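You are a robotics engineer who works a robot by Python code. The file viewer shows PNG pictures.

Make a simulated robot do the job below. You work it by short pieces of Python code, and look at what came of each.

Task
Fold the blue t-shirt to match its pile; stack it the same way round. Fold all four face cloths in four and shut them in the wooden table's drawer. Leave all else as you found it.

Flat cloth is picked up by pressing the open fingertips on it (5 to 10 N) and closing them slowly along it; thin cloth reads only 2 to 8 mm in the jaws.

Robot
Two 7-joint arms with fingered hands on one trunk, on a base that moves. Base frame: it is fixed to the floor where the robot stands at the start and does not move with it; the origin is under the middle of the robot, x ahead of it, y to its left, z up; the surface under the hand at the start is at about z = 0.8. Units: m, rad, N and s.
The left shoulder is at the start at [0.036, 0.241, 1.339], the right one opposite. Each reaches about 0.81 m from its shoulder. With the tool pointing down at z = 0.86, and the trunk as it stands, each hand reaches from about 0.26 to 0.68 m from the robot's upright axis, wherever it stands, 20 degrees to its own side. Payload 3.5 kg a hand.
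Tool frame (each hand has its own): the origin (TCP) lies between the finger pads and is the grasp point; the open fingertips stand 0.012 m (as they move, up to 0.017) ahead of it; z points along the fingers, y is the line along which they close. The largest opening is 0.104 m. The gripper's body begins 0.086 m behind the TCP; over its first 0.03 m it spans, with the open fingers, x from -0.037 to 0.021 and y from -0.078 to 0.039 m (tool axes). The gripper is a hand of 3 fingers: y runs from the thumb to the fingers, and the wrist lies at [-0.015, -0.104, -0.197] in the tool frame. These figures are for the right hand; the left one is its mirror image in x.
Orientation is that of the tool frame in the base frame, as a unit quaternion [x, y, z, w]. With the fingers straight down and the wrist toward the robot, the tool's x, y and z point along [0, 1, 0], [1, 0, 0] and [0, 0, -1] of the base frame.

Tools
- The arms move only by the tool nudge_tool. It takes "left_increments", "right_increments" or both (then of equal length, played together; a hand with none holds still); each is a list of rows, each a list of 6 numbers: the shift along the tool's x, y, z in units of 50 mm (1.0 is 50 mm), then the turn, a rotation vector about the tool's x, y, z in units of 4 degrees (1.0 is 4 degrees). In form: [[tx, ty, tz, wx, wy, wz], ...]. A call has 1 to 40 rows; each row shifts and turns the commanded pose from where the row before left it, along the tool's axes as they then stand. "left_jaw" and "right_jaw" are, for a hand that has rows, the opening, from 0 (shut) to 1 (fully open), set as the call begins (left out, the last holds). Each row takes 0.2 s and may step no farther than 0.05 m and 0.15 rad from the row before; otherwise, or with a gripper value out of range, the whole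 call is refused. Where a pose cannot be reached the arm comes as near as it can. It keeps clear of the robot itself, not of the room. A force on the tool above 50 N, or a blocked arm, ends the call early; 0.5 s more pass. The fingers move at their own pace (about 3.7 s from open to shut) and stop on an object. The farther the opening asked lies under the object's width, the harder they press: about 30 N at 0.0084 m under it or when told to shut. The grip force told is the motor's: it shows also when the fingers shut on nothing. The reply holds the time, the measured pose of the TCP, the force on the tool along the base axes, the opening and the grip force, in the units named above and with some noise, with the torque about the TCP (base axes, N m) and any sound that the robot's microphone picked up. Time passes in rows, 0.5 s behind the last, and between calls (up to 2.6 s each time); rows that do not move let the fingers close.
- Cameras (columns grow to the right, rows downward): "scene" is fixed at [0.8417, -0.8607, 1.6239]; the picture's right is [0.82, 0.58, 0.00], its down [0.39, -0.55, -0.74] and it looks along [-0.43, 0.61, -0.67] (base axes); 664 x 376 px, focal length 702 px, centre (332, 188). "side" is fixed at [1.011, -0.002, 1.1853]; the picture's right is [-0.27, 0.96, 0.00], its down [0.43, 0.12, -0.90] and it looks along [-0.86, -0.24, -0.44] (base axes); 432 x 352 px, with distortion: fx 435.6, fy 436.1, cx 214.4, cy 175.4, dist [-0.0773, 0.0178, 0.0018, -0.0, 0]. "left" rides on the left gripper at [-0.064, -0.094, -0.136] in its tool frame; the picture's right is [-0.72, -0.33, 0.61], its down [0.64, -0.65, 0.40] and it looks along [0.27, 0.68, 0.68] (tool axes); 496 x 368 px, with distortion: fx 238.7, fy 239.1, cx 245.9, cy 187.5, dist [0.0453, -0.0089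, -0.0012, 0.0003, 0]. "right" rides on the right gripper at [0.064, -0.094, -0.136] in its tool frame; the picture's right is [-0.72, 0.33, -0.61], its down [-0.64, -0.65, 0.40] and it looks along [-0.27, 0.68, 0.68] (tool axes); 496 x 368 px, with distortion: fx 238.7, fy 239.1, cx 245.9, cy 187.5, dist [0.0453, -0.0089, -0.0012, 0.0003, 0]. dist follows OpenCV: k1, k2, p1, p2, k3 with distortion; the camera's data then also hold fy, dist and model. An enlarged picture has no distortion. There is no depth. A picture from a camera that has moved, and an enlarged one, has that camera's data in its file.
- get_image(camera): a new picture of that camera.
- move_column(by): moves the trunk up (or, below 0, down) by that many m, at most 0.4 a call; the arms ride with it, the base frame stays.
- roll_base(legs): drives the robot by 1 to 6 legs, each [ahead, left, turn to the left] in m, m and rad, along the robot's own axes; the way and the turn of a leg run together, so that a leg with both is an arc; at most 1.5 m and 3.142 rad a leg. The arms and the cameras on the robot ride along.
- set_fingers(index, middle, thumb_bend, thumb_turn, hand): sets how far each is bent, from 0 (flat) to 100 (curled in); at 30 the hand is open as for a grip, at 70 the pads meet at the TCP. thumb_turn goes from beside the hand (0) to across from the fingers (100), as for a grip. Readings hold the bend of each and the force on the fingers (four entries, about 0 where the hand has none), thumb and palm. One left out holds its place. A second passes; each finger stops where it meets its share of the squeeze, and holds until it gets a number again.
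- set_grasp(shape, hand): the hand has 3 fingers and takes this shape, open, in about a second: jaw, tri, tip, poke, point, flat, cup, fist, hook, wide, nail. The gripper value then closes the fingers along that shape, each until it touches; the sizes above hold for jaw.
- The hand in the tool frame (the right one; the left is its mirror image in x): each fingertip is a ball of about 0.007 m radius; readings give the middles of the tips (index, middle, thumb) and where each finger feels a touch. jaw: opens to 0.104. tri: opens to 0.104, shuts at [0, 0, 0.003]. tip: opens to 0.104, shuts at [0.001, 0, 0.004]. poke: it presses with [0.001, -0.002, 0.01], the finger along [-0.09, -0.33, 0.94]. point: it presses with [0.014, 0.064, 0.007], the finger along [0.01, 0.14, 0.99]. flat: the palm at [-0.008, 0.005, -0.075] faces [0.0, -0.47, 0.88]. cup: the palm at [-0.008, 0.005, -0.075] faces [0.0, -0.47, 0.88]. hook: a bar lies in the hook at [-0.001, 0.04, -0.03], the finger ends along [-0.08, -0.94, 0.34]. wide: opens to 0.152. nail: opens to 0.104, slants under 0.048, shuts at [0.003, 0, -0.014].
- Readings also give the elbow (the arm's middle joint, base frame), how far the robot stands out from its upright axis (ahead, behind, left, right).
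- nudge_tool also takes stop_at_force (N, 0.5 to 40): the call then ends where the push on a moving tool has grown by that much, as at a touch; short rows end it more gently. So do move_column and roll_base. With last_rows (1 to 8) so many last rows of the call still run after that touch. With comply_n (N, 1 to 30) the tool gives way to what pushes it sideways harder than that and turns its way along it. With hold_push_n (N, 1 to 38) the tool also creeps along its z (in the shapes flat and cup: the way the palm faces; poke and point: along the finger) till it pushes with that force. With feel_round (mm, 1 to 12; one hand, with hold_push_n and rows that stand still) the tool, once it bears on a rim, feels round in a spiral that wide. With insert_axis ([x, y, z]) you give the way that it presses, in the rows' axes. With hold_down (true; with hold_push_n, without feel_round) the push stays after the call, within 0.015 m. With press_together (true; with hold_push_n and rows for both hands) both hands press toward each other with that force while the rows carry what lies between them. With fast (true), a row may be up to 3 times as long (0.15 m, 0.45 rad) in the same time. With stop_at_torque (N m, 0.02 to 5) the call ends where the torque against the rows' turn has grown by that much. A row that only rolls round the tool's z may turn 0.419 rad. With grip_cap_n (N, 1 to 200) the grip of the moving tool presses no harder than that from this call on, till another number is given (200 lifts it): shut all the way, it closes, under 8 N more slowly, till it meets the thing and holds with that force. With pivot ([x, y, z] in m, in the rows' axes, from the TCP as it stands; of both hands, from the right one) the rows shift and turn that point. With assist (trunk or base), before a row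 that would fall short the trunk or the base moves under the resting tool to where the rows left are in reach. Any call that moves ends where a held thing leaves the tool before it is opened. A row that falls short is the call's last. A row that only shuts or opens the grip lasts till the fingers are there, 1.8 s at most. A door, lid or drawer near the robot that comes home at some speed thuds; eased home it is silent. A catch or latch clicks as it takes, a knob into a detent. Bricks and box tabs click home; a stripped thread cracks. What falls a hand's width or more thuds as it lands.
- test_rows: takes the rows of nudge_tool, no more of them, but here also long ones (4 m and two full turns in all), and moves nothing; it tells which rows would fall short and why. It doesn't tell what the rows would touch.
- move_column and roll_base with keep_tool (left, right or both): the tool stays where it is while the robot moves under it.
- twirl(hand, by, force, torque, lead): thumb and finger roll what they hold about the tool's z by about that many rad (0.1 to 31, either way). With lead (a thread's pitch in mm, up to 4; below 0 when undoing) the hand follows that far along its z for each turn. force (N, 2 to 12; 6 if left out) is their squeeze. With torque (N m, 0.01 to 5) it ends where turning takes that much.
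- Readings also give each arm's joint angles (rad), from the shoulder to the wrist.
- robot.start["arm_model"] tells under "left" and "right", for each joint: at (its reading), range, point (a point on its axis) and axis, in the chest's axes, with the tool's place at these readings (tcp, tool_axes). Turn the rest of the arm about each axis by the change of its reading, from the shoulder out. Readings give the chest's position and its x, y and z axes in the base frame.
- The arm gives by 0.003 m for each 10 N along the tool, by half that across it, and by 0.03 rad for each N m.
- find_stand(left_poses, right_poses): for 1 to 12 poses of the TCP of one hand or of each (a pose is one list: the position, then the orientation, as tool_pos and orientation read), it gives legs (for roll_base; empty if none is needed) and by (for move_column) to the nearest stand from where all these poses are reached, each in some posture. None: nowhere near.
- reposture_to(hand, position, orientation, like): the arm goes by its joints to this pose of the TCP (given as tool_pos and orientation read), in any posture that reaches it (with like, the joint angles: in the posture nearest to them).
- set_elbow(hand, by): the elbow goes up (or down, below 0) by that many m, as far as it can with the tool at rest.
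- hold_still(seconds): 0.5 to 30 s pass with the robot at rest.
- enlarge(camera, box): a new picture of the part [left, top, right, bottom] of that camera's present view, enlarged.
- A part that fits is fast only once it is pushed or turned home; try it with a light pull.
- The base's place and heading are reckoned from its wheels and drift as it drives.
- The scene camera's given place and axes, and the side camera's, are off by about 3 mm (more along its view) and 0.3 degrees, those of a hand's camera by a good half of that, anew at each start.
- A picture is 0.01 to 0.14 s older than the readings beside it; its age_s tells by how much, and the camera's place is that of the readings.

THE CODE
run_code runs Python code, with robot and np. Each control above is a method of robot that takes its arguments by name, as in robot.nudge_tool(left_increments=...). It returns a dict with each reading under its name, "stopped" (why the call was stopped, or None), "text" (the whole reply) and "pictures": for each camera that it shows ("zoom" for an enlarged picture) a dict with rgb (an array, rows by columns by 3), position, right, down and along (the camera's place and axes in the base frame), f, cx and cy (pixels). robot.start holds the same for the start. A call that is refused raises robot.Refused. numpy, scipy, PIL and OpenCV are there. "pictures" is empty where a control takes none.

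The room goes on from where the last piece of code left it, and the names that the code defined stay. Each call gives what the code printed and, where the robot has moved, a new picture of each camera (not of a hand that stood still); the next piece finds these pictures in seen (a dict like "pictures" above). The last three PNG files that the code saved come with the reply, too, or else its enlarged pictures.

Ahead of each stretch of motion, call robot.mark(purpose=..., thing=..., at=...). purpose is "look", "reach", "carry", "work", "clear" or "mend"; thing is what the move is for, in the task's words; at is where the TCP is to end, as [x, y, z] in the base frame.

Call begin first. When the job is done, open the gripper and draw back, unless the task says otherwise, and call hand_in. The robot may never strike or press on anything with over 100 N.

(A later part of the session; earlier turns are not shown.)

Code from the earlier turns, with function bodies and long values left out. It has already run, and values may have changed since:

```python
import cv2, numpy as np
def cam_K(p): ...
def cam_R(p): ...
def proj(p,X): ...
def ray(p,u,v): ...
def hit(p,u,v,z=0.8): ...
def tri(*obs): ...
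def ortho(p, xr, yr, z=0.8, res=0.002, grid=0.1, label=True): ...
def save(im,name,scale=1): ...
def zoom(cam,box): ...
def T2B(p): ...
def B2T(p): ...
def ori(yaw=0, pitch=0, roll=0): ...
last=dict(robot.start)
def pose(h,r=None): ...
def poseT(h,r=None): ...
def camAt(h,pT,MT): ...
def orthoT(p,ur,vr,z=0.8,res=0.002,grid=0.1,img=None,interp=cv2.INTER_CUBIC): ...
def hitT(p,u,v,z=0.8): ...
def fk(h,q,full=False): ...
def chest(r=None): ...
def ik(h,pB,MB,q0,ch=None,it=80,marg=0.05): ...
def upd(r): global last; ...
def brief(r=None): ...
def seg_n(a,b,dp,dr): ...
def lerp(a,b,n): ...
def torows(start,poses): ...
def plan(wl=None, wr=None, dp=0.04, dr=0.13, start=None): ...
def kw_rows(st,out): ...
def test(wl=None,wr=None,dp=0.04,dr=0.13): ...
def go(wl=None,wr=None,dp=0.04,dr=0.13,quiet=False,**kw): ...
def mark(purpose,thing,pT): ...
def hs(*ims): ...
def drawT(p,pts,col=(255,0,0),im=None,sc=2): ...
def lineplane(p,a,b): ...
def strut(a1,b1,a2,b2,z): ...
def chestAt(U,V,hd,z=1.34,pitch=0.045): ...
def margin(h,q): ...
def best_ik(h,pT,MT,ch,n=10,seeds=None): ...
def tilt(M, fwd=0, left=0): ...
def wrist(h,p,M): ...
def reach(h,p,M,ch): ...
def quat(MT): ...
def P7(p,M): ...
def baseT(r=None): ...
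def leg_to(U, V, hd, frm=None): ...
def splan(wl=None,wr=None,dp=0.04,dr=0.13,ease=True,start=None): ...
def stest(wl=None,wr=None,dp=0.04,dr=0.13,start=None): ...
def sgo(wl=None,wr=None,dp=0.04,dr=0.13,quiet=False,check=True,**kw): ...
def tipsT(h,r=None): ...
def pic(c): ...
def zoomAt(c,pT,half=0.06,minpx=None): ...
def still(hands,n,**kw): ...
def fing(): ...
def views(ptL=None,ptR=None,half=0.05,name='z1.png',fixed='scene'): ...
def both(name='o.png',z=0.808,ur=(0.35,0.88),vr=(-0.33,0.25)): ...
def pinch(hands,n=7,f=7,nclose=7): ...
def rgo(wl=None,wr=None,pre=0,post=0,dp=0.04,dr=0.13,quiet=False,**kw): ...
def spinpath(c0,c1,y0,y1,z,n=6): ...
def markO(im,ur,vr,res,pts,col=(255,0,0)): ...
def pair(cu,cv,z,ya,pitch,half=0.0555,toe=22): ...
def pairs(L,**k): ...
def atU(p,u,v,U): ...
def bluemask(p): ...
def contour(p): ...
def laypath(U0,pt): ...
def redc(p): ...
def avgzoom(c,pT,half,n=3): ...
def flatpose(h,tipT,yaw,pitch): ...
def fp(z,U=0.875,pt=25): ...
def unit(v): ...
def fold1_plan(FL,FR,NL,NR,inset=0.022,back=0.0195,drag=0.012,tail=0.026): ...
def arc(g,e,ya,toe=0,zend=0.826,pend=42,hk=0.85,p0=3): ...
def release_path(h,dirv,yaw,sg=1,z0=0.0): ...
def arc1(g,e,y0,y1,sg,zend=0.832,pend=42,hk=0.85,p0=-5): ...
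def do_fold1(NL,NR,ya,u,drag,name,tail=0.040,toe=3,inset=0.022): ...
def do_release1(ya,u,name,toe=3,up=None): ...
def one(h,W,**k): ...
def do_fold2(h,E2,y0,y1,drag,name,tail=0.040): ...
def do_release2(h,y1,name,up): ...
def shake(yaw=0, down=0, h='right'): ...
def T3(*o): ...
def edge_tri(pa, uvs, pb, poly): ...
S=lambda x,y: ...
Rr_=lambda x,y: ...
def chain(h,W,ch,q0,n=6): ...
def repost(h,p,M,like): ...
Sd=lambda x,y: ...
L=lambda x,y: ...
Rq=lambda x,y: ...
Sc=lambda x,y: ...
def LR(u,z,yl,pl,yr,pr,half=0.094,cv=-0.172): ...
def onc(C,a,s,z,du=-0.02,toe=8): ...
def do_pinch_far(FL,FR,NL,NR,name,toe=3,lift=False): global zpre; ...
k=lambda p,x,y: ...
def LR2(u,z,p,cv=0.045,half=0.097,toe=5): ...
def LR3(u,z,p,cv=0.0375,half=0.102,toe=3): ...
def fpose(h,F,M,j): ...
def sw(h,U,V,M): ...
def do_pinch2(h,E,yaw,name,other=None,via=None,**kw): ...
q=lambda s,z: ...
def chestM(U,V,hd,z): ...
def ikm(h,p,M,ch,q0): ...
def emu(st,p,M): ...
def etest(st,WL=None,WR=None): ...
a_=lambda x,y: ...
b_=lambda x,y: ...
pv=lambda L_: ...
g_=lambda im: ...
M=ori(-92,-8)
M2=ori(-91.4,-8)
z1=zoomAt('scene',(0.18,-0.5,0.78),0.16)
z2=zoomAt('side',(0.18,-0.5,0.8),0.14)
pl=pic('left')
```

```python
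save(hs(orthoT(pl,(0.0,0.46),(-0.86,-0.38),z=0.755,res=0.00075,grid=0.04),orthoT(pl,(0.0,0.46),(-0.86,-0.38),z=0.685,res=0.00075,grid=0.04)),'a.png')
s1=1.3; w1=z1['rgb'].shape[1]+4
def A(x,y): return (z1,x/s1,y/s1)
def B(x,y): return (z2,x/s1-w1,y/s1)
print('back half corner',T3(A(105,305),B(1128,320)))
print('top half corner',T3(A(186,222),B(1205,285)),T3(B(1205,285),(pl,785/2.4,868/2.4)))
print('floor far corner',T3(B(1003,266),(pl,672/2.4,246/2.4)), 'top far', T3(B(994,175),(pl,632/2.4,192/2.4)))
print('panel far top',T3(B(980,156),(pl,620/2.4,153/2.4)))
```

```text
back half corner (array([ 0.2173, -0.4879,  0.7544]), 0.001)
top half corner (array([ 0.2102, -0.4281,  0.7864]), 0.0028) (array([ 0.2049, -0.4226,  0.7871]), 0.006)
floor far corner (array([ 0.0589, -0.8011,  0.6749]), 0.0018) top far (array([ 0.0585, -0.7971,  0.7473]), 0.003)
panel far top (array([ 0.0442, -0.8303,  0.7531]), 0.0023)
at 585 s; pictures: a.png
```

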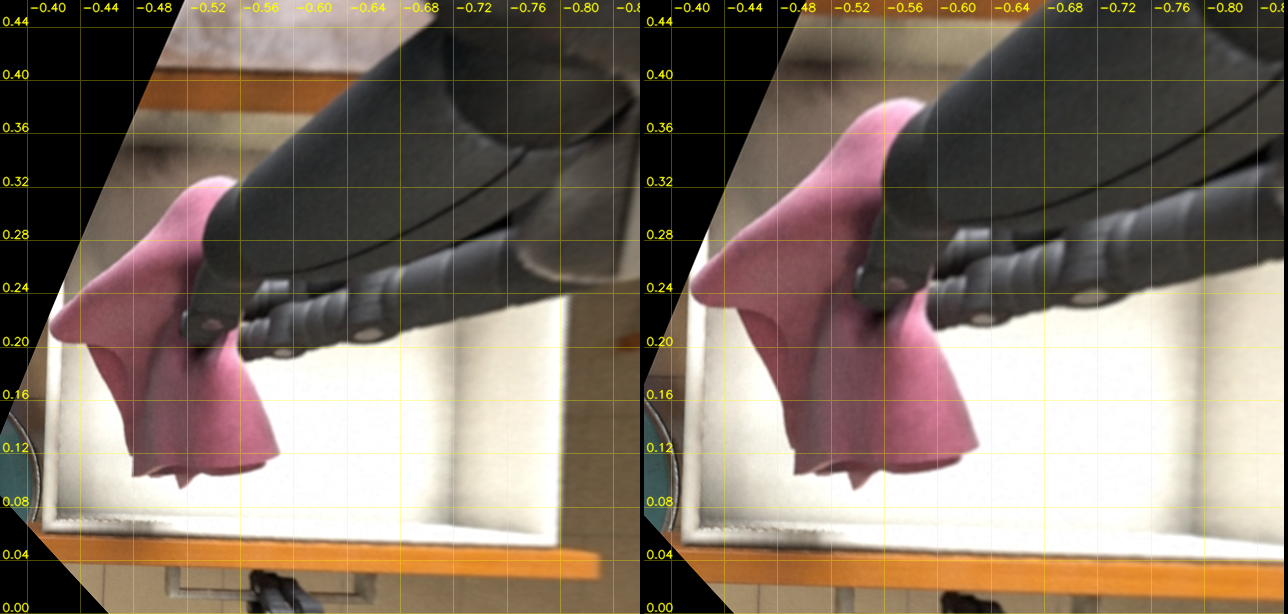

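```python
M3=ori(-91.4,-14)
W=[((0.148,-0.528,0.868),M2),((0.145,-0.518,0.840),ori(-91.4,-12)),((0.144,-0.492,0.820),M3),((0.144,-0.525,0.797),M3),((0.144,-0.565,0.772),M3),((0.144,-0.594,0.738),M3)]
stest(W+[((0.144,-0.606,0.70),M3)],dp=0.016)
one('left',W,dp=0.016)
fing(); print('elbow',B2T(np.array(last['left_elbow'])))
z1=zoomAt('scene',(0.18,-0.5,0.72),0.16); z2=zoomAt('side',(0.18,-0.55,0.72),0.14); pl=pic('left')
save(hs(z1['rgb'],z2['rgb']),'a.png',1.3); save(pl['rgb'],'b.png',2.4)
```

```text
19 rows: ['every row is in reach']
t=588.5 stop=None base=[0.0405, -0.1639, -1.424] chest=[0.0476, -0.2293, 1.1417]
 left T=[ 0.1436 -0.5943  0.7382] ypr=[-91.6  13.9  -0.4] F=[0.8, -0.9, -0.3] w=0.0000 g=24.7 q=[1.25, -0.237, -1.625, 1.208, 0.74, -1.239, 1.035]
 right T=[ 0.012  -0.599   0.7102] ypr=[ -0.9 -57.3   0.2] F=[3.6, -6.0, -3.9] w=0.0000 g=30.3 q=[-0.059, 0.579, 0.059, 1.189, 2.428, -1.419, -2.114]
   left bend [72.0, 71.0, 62.0, 100.0] ff [0.0, 0.0, 0.0, 0.0, 0.1, 0.1] tips [[0.1372, -0.5916, 0.7357], [0.155, -0.5931, 0.7348], [0.144, -0.5743, 0.7398]]
   right bend [71.0, 72.0, 72.0, 100.0] ff [5.5, 6.6, 0.0, 0.0, 30.6, 0.0] tips [[0.0171, -0.5936, 0.7136], [0.0121, -0.6107, 0.7075], [0.0116, -0.5987, 0.7082]]
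elbow [ 0.37700818 -0.36677627  0.998     ]
at 588 s; pictures: scene, left, side, a.png, b.png
```

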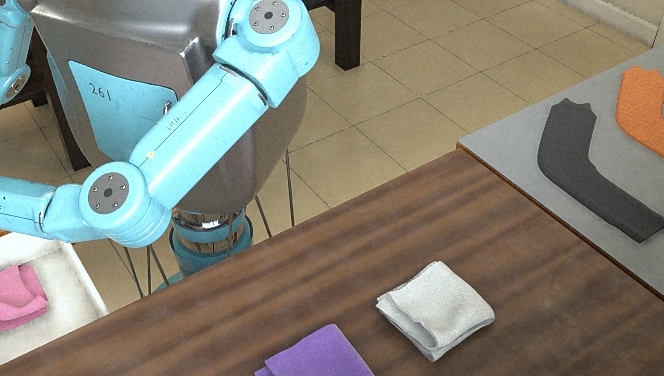

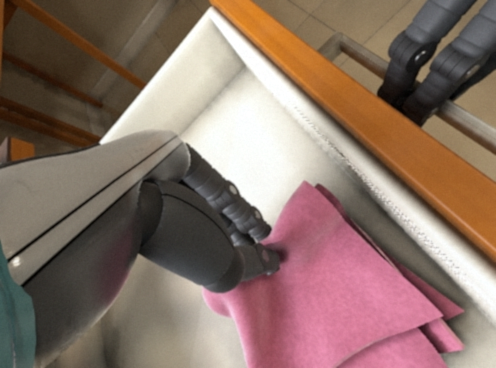

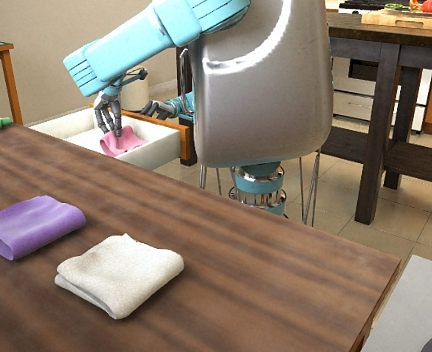

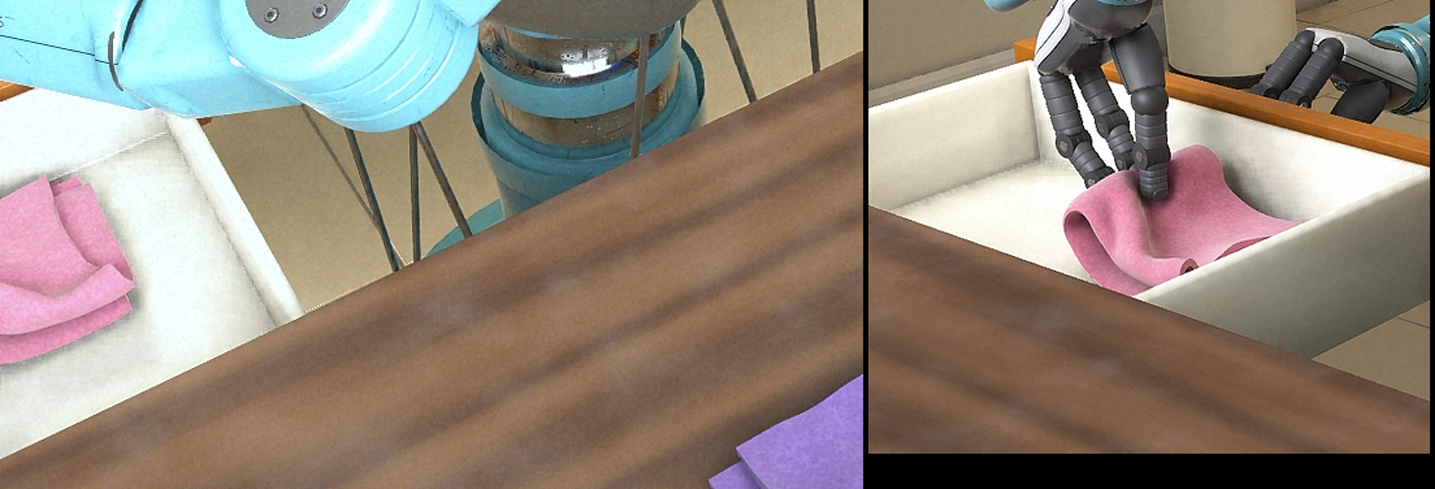

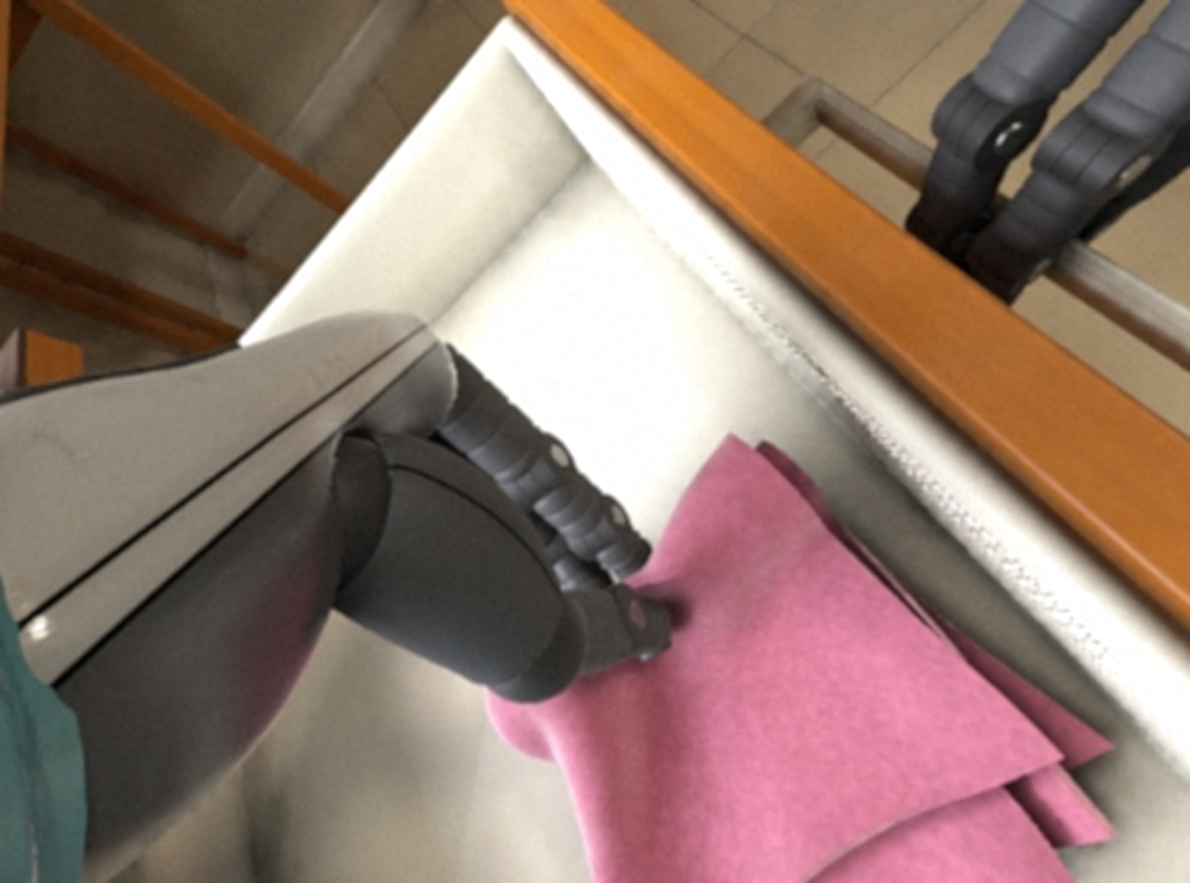

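```python
for z in (0.67,0.675,0.68,0.685,0.69):
    print(z,'corner',hitT(pl,590/2.4,158/2.4,z).round(3),'free1',hitT(pl,1110/2.4,745/2.4,z+0.003).round(3),'free2',hitT(pl,1112/2.4,835/2.4,z+0.008).round(3),'top',hitT(pl,1062/2.4,758/2.4,z+0.02).round(3))
for z in (0.75,0.755,0.76): print(z,hitT(pl,508/2.4,45/2.4,z).round(3))
```

```text
0.67 corner [ 0.057 -0.808  0.67 ] free1 [ 0.075 -0.491  0.673] free2 [ 0.09  -0.477  0.678] top [ 0.086 -0.496  0.69 ]
0.675 corner [ 0.058 -0.802  0.675] free1 [ 0.075 -0.492  0.678] free2 [ 0.09  -0.478  0.683] top [ 0.086 -0.497  0.695]
0.68 corner [ 0.058 -0.795  0.68 ] free1 [ 0.075 -0.493  0.683] free2 [ 0.09  -0.479  0.688] top [ 0.086 -0.498  0.7  ]
0.685 corner [ 0.059 -0.789  0.685] free1 [ 0.075 -0.494  0.688] free2 [ 0.089 -0.481  0.693] top [ 0.086 -0.499  0.705]
0.69 corner [ 0.059 -0.783  0.69 ] free1 [ 0.076 -0.495  0.693] free2 [ 0.089 -0.482  0.698] top [ 0.086 -0.5    0.71 ]
0.75 [ 0.057 -0.793  0.75 ]
0.755 [ 0.058 -0.784  0.755]
0.76 [ 0.059 -0.775  0.76 ]
at 588 s; pictures: none, as the robot has not moved
```

```python
one('left',[((0.144,-0.610,0.722),M3),((0.144,-0.617,0.708),M3)],dp=0.012,stop_at_force=5)
mark('clear','pink face cloth',(0.15,-0.625,0.78))
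still(['left'],4,left_jaw=0.30); fing()
one('left',[((0.145,-0.622,0.745),M3),((0.17,-0.63,0.82),ori(-92,-8))],dp=0.03,quiet=True)
pl0=pic('left')
mark('reach','green face cloth',(0.435,-0.738,0.815))
Mg=ori(-99,10)
one('left',[((0.26,-0.665,0.885),ori(-95,0)),((0.41,-0.715,0.885),Mg)],dp=0.04,left_jaw=0.37)
pl=pic('left')
z1=zoomAt('scene',(0.18,-0.5,0.72),0.16)
save(hs(pl0['rgb'],z1['rgb']),'a.png',1.4); save(pl['rgb'],'b.png',2.4)
save(orthoT(pl,(0.30,0.62),(-0.94,-0.62),z=0.81,res=0.0005,grid=0.02),'c.png')
```

```text
t=590.4 stop=None base=[0.0405, -0.1639, -1.424] chest=[0.0476, -0.2291, 1.1417]
 left T=[ 0.1441 -0.6166  0.7093] ypr=[-91.2  14.2   0. ] F=[0.6, -0.5, 2.0] w=0.0000 g=25.0 q=[1.206, -0.33, -1.628, 0.956, 0.744, -1.126, 0.932]
 right T=[ 0.012  -0.599   0.7103] ypr=[ -0.9 -57.3   0.2] F=[3.8, -6.5, -4.2] w=0.0000 g=30.0 q=[-0.059, 0.579, 0.059, 1.189, 2.428, -1.417, -2.114]
   left bend [58.0, 58.0, 58.0, 100.0] ff [0.0, 0.0, 0.0, 0.0, 0.0, 0.0] tips [[0.1373, -0.6378, 0.6984], [0.1535, -0.6379, 0.6977], [0.1432, -0.5918, 0.7109]]
   right bend [71.0, 72.0, 72.0, 100.0] ff [5.2, 6.3, 0.0, 0.0, 30.6, 0.0] tips [[0.0171, -0.5937, 0.7136], [0.0122, -0.6108, 0.7075], [0.0119, -0.5982, 0.7072]]
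t=597.6 stop=None base=[0.0405, -0.1639, -1.424] chest=[0.0474, -0.2295, 1.1421]
 left T=[ 0.4104 -0.7144  0.8847] ypr=[-98.8  -9.7  -0.1] F=[-0.4, 1.2, -0.8] w=0.0365 g=0.0 q=[1.478, 0.321, -1.379, 1.293, 1.004, -0.819, 0.4]
 right T=[ 0.0122 -0.5999  0.7102] ypr=[ -0.9 -57.3   0.2] F=[3.0, -9.2, -4.7] w=0.0000 g=30.5 q=[-0.058, 0.579, 0.058, 1.185, 2.426, -1.419, -2.114]
at 598 s; pictures: scene, left, side, a.png, b.png, c.png
```

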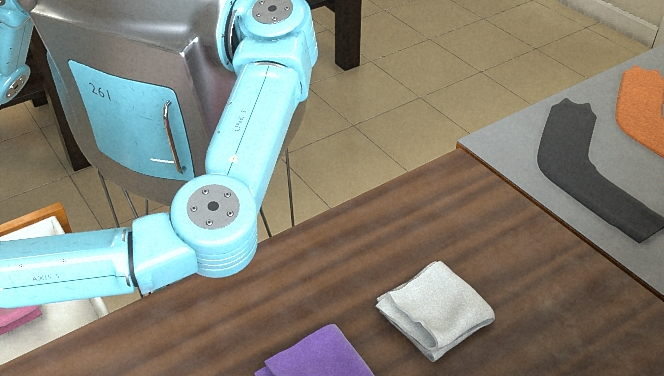

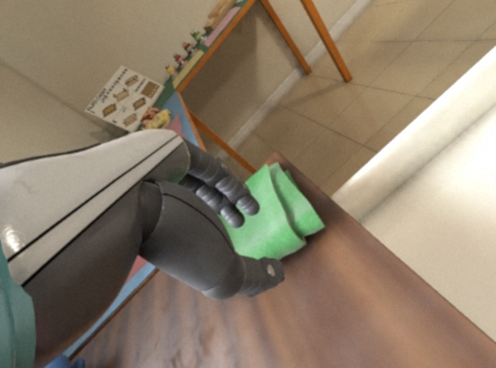

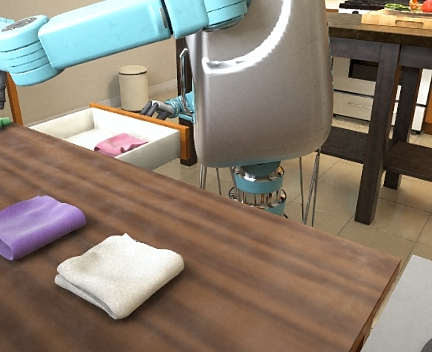

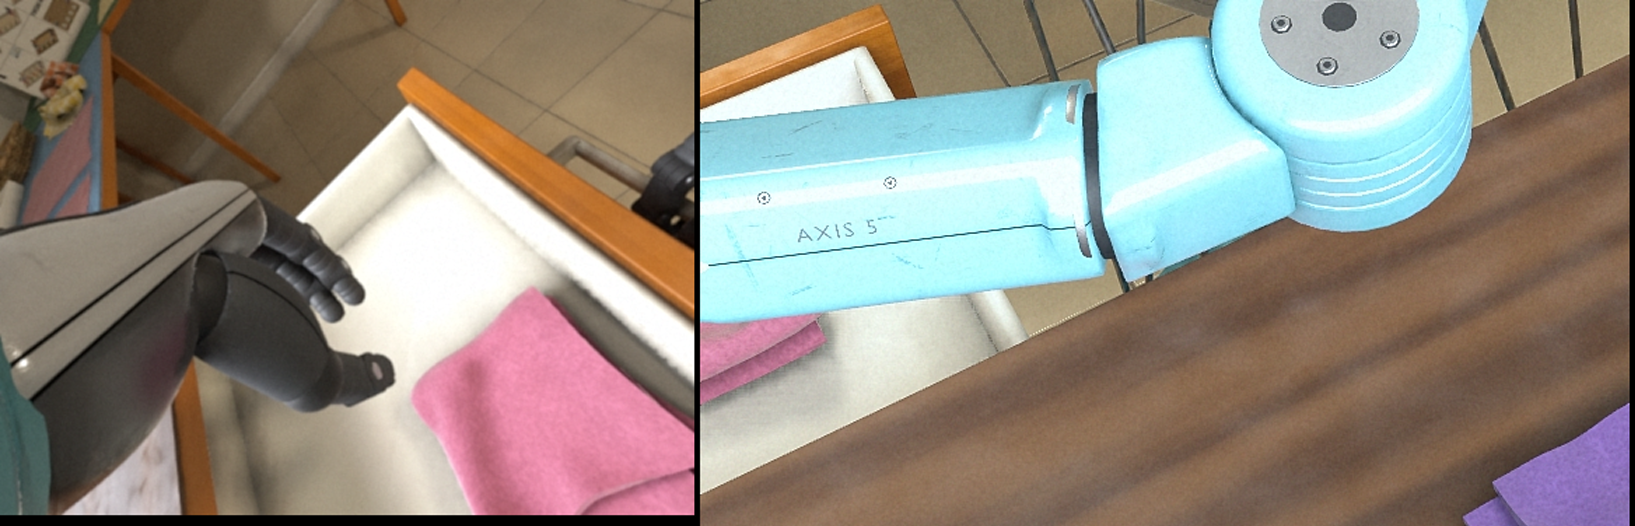

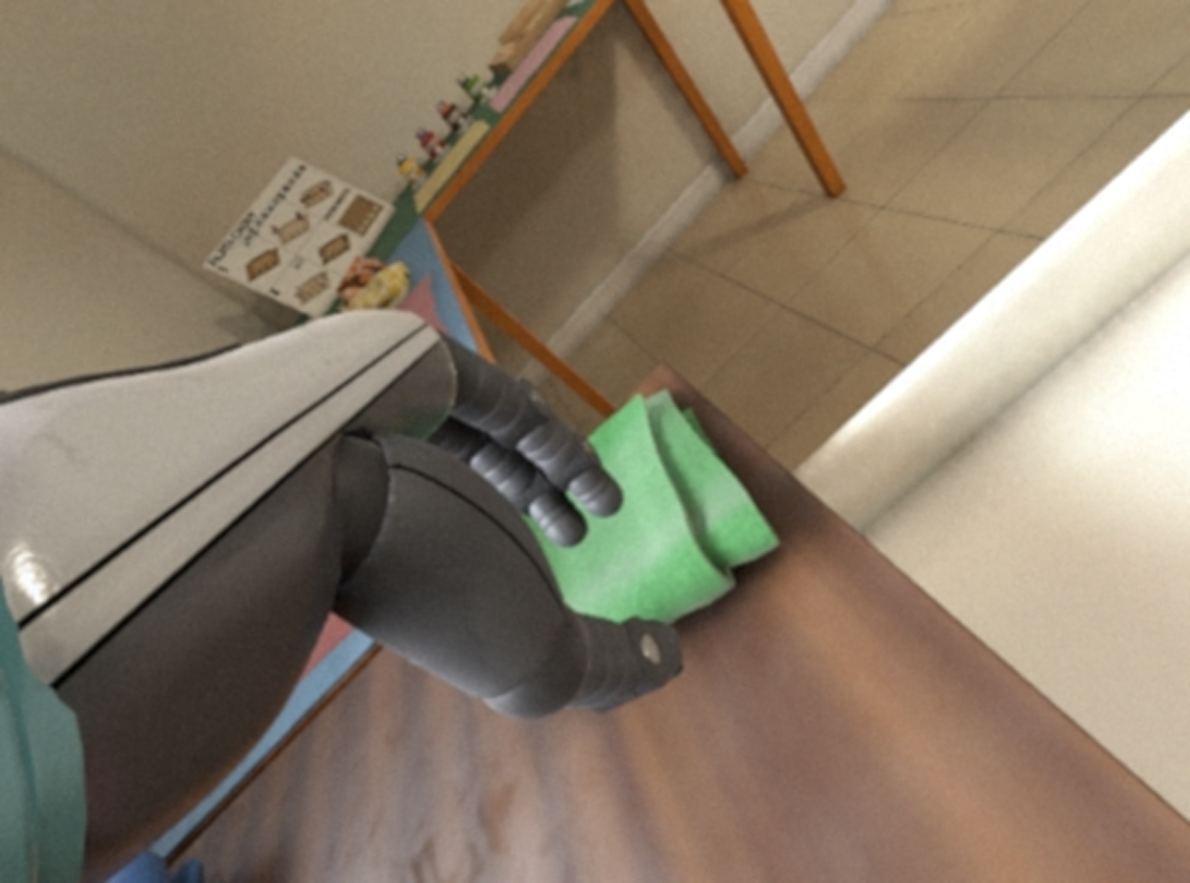

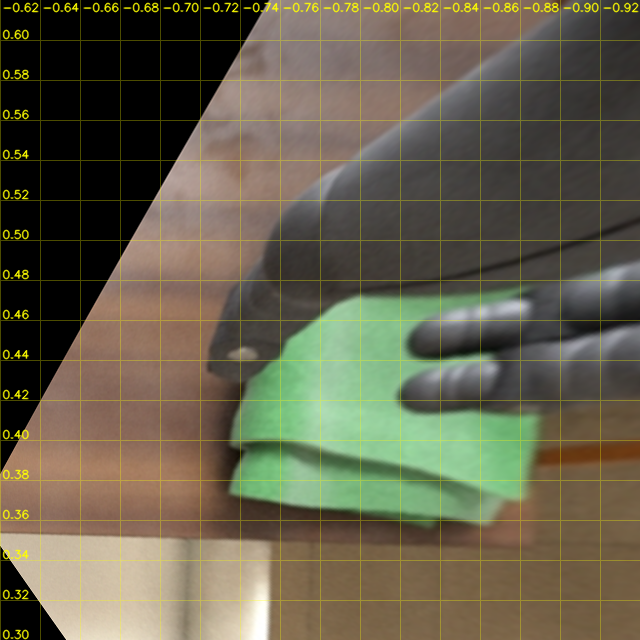

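```python
Mg=ori(-99,10)
mark('reach','green face cloth',(0.442,-0.757,0.815))
one('left',[((0.438,-0.752,0.85),Mg),((0.442,-0.757,0.835),Mg)],dp=0.03); fing()
pl=pic('left')
save(pl['rgb'],'b.png',2.4)
save(hs(orthoT(pl,(0.30,0.62),(-0.94,-0.62),z=0.81,res=0.0005,grid=0.02),orthoT(pl0,(0.0,0.40),(-0.84,-0.44),z=0.705,res=0.000625,grid=0.04)),'c.png')
save(zoomAt('side',(0.46,-0.75,0.82),0.08)['rgb'],'a.png',1.5)
```

```text
t=598.8 stop=None base=[0.0405, -0.1639, -1.424] chest=[0.0476, -0.2292, 1.1421]
 left T=[ 0.4415 -0.7568  0.8355] ypr=[-99.  -10.2  -0.1] F=[-0.4, 0.5, -0.4] w=0.0365 g=0.1 q=[1.426, 0.143, -1.337, 0.826, 1.206, -0.656, 0.005]
 right T=[ 0.0123 -0.5996  0.7103] ypr=[ -0.9 -57.3   0.1] F=[4.1, -8.1, -4.4] w=0.0000 g=29.8 q=[-0.058, 0.579, 0.058, 1.187, 2.426, -1.417, -2.114]
   left bend [56.0, 56.0, 56.0, 100.0] ff [0.1, 0.0, 0.0, 0.1, 0.0, 0.1] tips [[0.4314, -0.782, 0.8368], [0.4484, -0.7835, 0.836], [0.4453, -0.7308, 0.8278]]
   right bend [71.0, 73.0, 74.0, 100.0] ff [5.2, 7.1, 0.0, 0.0, 30.7, 0.0] tips [[0.0173, -0.5925, 0.713], [0.0124, -0.6109, 0.7063], [0.0126, -0.5973, 0.7083]]
at 599 s; pictures: scene, left, side, b.png, c.png, a.png
```

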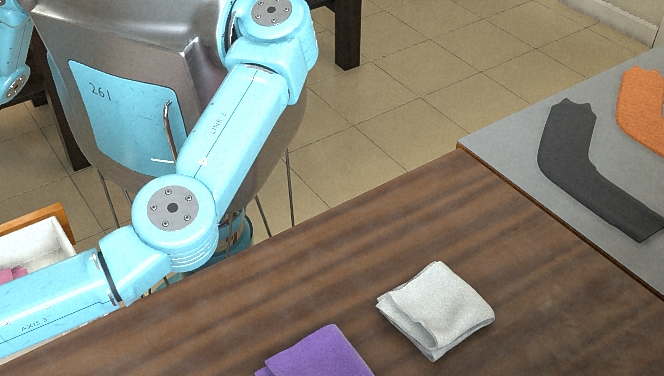

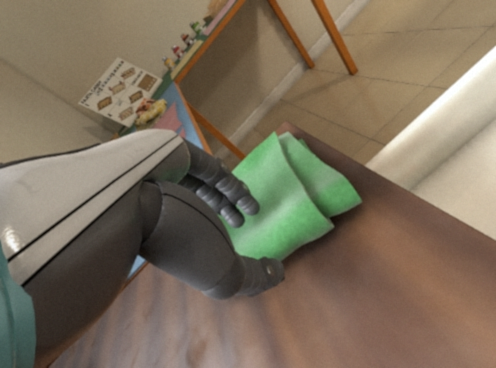

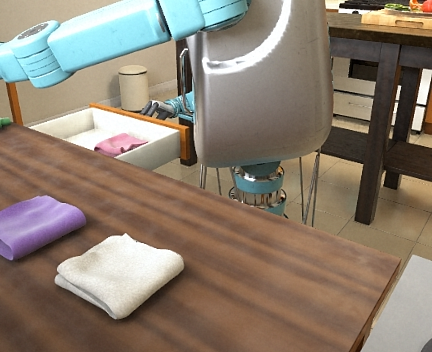

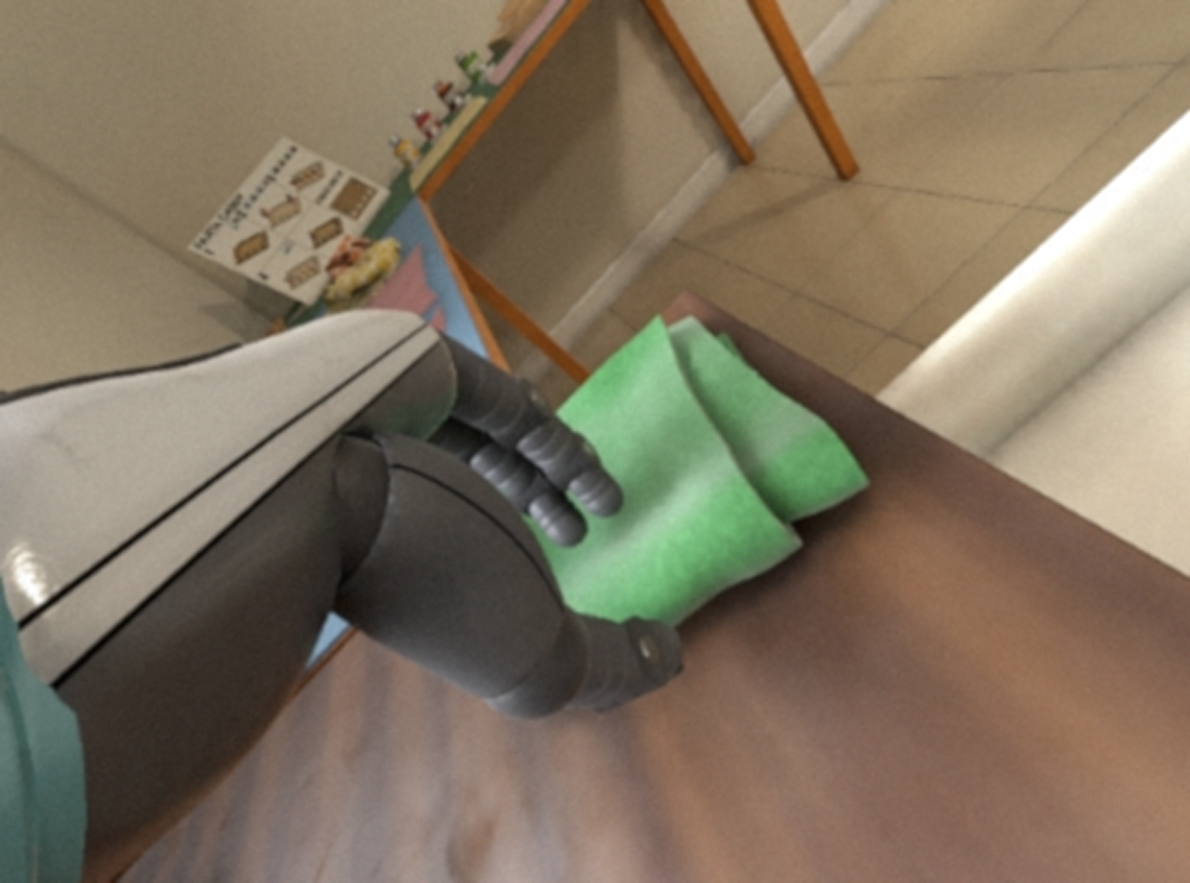

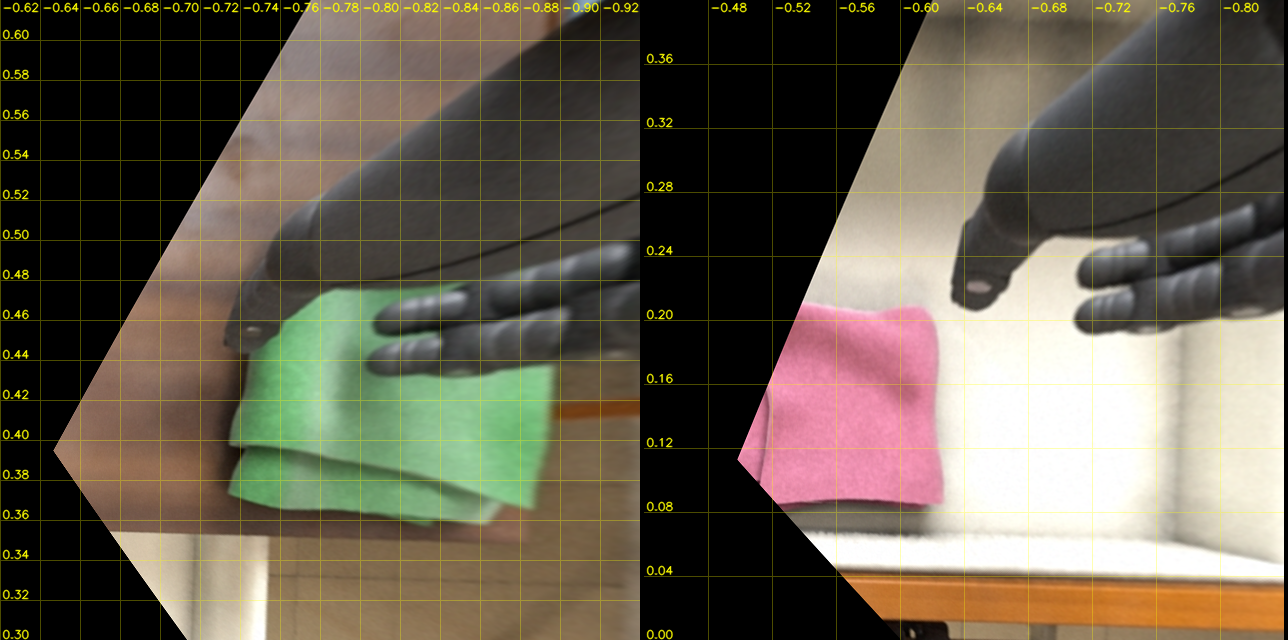

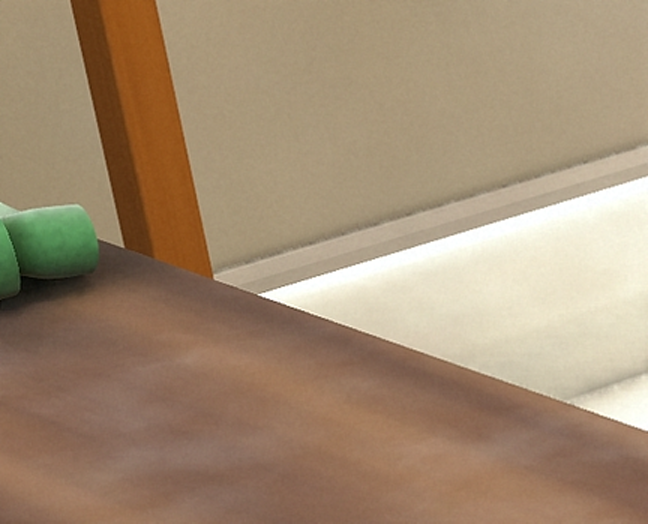

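```python
one('left',[((0.442,-0.760,0.820),Mg)],quiet=True,grip_cap_n=22)
pinch(['left'],n=6,f=7,nclose=8)
pl=pic('left'); save(pl['rgb'],'b.png',2.4)
```

```text
press z {'left': np.float64(0.8174)}
t=605.6 stop=None base=[0.0405, -0.1639, -1.424] chest=[0.0474, -0.2286, 1.1421]
 left T=[ 0.4417 -0.7626  0.8188] ypr=[-98.9 -10.5  -0. ] F=[-0.4, -1.4, 7.1] w=0.0050 g=22.1 q=[1.4, 0.091, -1.316, 0.716, 1.241, -0.614, -0.089]
 right T=[ 0.0126 -0.5981  0.7097] ypr=[ -0.7 -57.3   0.1] F=[5.3, -7.0, -5.8] w=0.0000 g=29.8 q=[-0.058, 0.578, 0.058, 1.185, 2.424, -1.419, -2.115]
   left bend [64.0, 64.0, 70.0, 100.0] ff [0.0, 0.0, 0.0, 0.1, 0.1, 0.1] tips [[0.4321, -0.777, 0.8177], [0.4487, -0.7796, 0.8181], [0.4424, -0.7597, 0.8152]]
   right bend [71.0, 73.0, 73.0, 100.0] ff [5.2, 7.9, 0.0, 0.1, 33.4, 0.0] tips [[0.0178, -0.5929, 0.7118], [0.0131, -0.6103, 0.7066], [0.0123, -0.5987, 0.7073]]
at 606 s; pictures: scene, left, side, b.png
```

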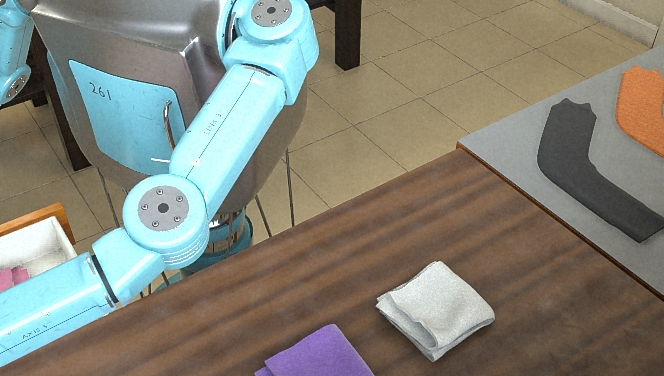

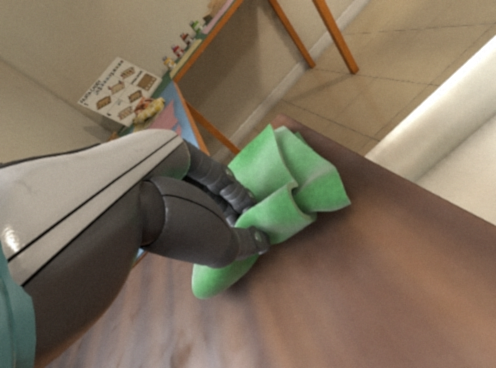

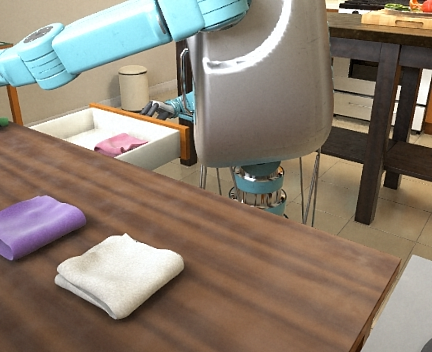

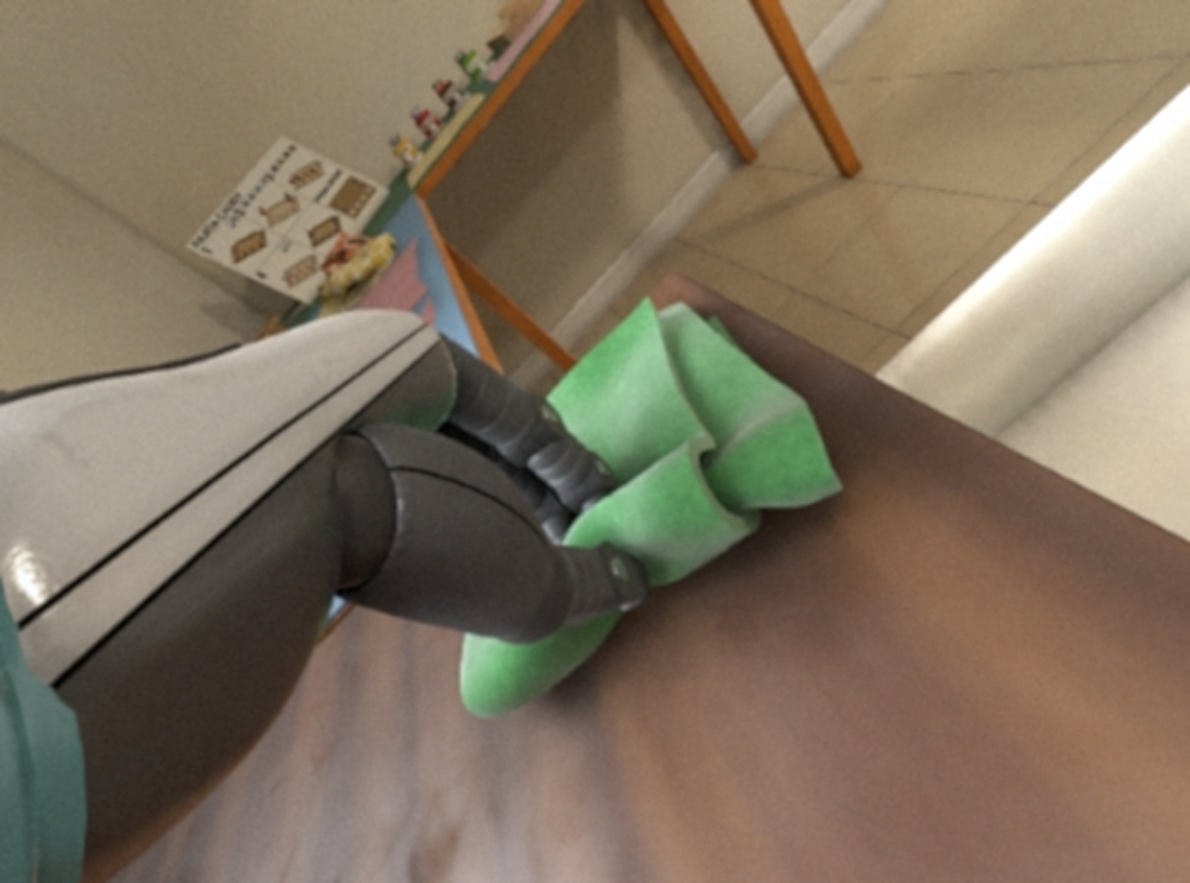

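```python
mark('carry','green face cloth',(0.145,-0.645,0.71))
one('left',[((0.441,-0.764,0.85),Mg),((0.438,-0.768,0.895),Mg)],dp=0.015)
fing()
pl=pic('left'); save(pl['rgb'],'b.png',2.4)
save(zoomAt('side',(0.42,-0.76,0.85),0.09)['rgb'],'a.png',1.5)
```

```text
t=607.4 stop=None base=[0.0405, -0.1639, -1.424] chest=[0.0475, -0.2294, 1.1421]
 left T=[ 0.438  -0.768   0.8892] ypr=[-99.   -9.7   0.1] F=[-0.7, 0.0, -1.1] w=0.0048 g=22.3 q=[1.511, 0.117, -1.286, 0.817, 1.211, -0.768, 0.01]
 right T=[ 0.0127 -0.5991  0.7097] ypr=[ -1.  -57.4   0.2] F=[4.7, -7.9, -5.5] w=0.0000 g=30.4 q=[-0.058, 0.578, 0.058, 1.187, 2.426, -1.417, -2.114]
   left bend [64.0, 64.0, 70.0, 100.0] ff [0.1, 0.0, 0.0, 0.0, 0.0, 0.0] tips [[0.4284, -0.7805, 0.8875], [0.4451, -0.785, 0.8882], [0.4388, -0.7651, 0.8856]]
   right bend [71.0, 73.0, 73.0, 100.0] ff [4.7, 7.3, 0.0, 0.0, 34.6, 0.0] tips [[0.0195, -0.5926, 0.7132], [0.0126, -0.6082, 0.7067], [0.013, -0.5985, 0.7077]]
at 607 s; pictures: scene, left, side, b.png, a.png
```

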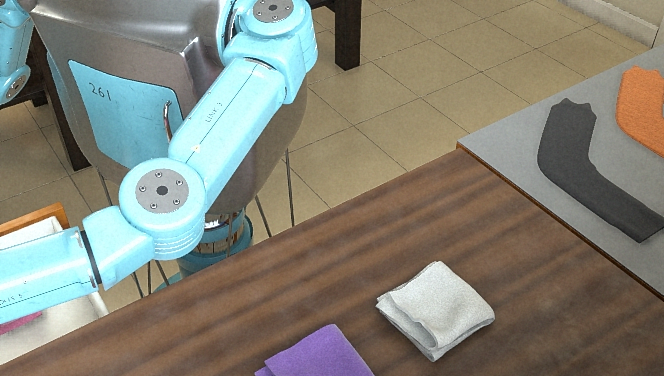

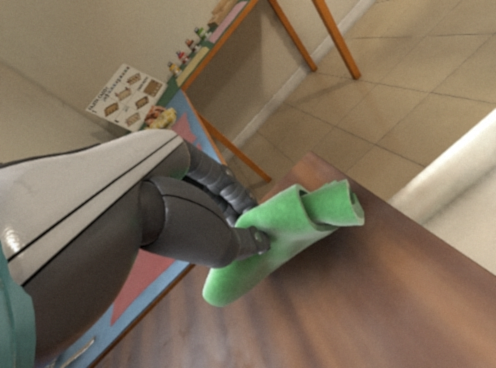

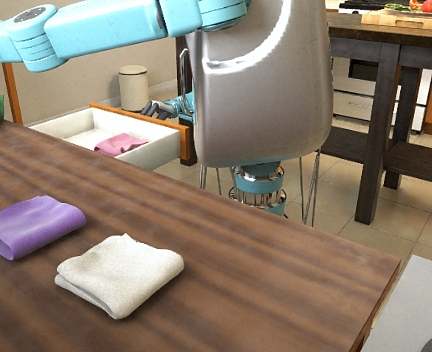

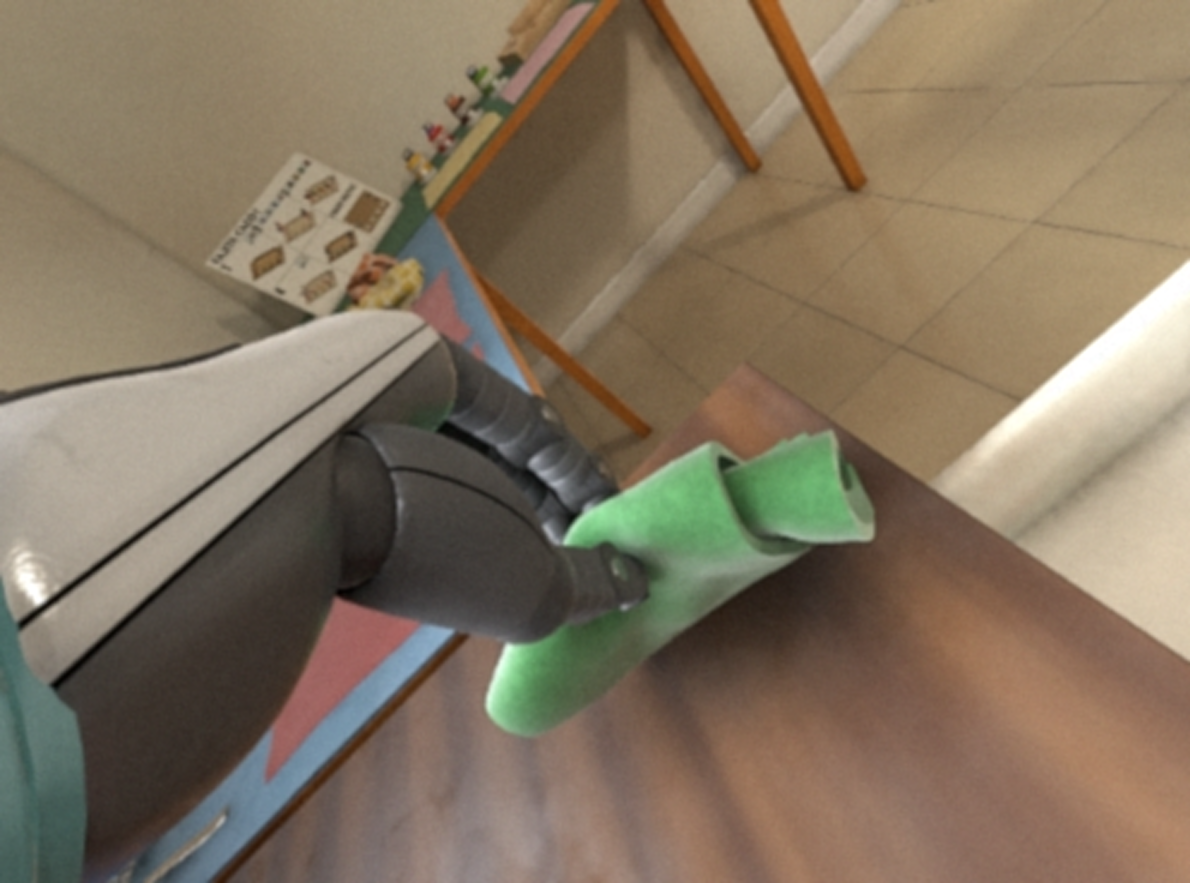

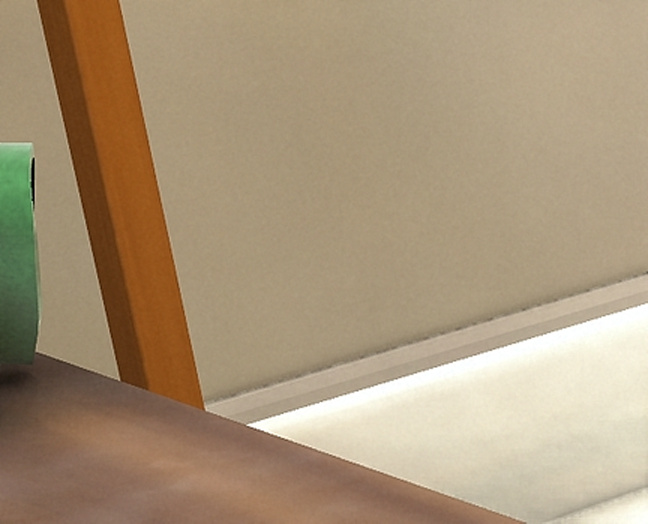

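```python
Mg2=ori(-91.4,10)
one('left',[((0.425,-0.762,0.945),Mg),((0.31,-0.73,0.95),ori(-95,10)),((0.18,-0.705,0.92),Mg2),((0.152,-0.70,0.885),Mg2)],dp=0.028)
fing(); print('elbow',B2T(np.array(last['left_elbow'])))
z2=zoomAt('side',(0.18,-0.68,0.8),0.13); pl=pic('left')
save(z2['rgb'],'a.png',2); save(pl['rgb'],'b.png',2.4)
```

```text
t=611.1 stop=None base=[0.0405, -0.1639, -1.424] chest=[0.0475, -0.2293, 1.1421]
 left T=[ 0.1526 -0.6986  0.8855] ypr=[-91.6  -9.6  -0. ] F=[0.6, 0.3, -0.7] w=0.0048 g=21.9 q=[1.536, -0.23, -1.581, 1.283, 0.621, -1.143, 1.161]
 right T=[ 0.0128 -0.5991  0.7096] ypr=[ -1.1 -57.2   0.2] F=[5.3, -7.6, -5.3] w=0.0000 g=30.4 q=[-0.058, 0.578, 0.058, 1.187, 2.426, -1.417, -2.114]
   left bend [64.0, 64.0, 70.0, 100.0] ff [0.0, 0.1, 0.0, 0.1, 0.0, 0.0] tips [[0.1446, -0.7122, 0.8838], [0.1617, -0.7146, 0.8845], [0.153, -0.6956, 0.8819]]
   right bend [71.0, 73.0, 73.0, 100.0] ff [4.8, 7.9, 0.0, 0.1, 34.9, 0.1] tips [[0.0182, -0.5932, 0.7124], [0.0127, -0.6082, 0.7066], [0.0131, -0.5985, 0.7076]]
elbow [ 0.39260888 -0.39194804  1.075     ]
at 612 s; pictures: scene, left, side, a.png, b.png
```

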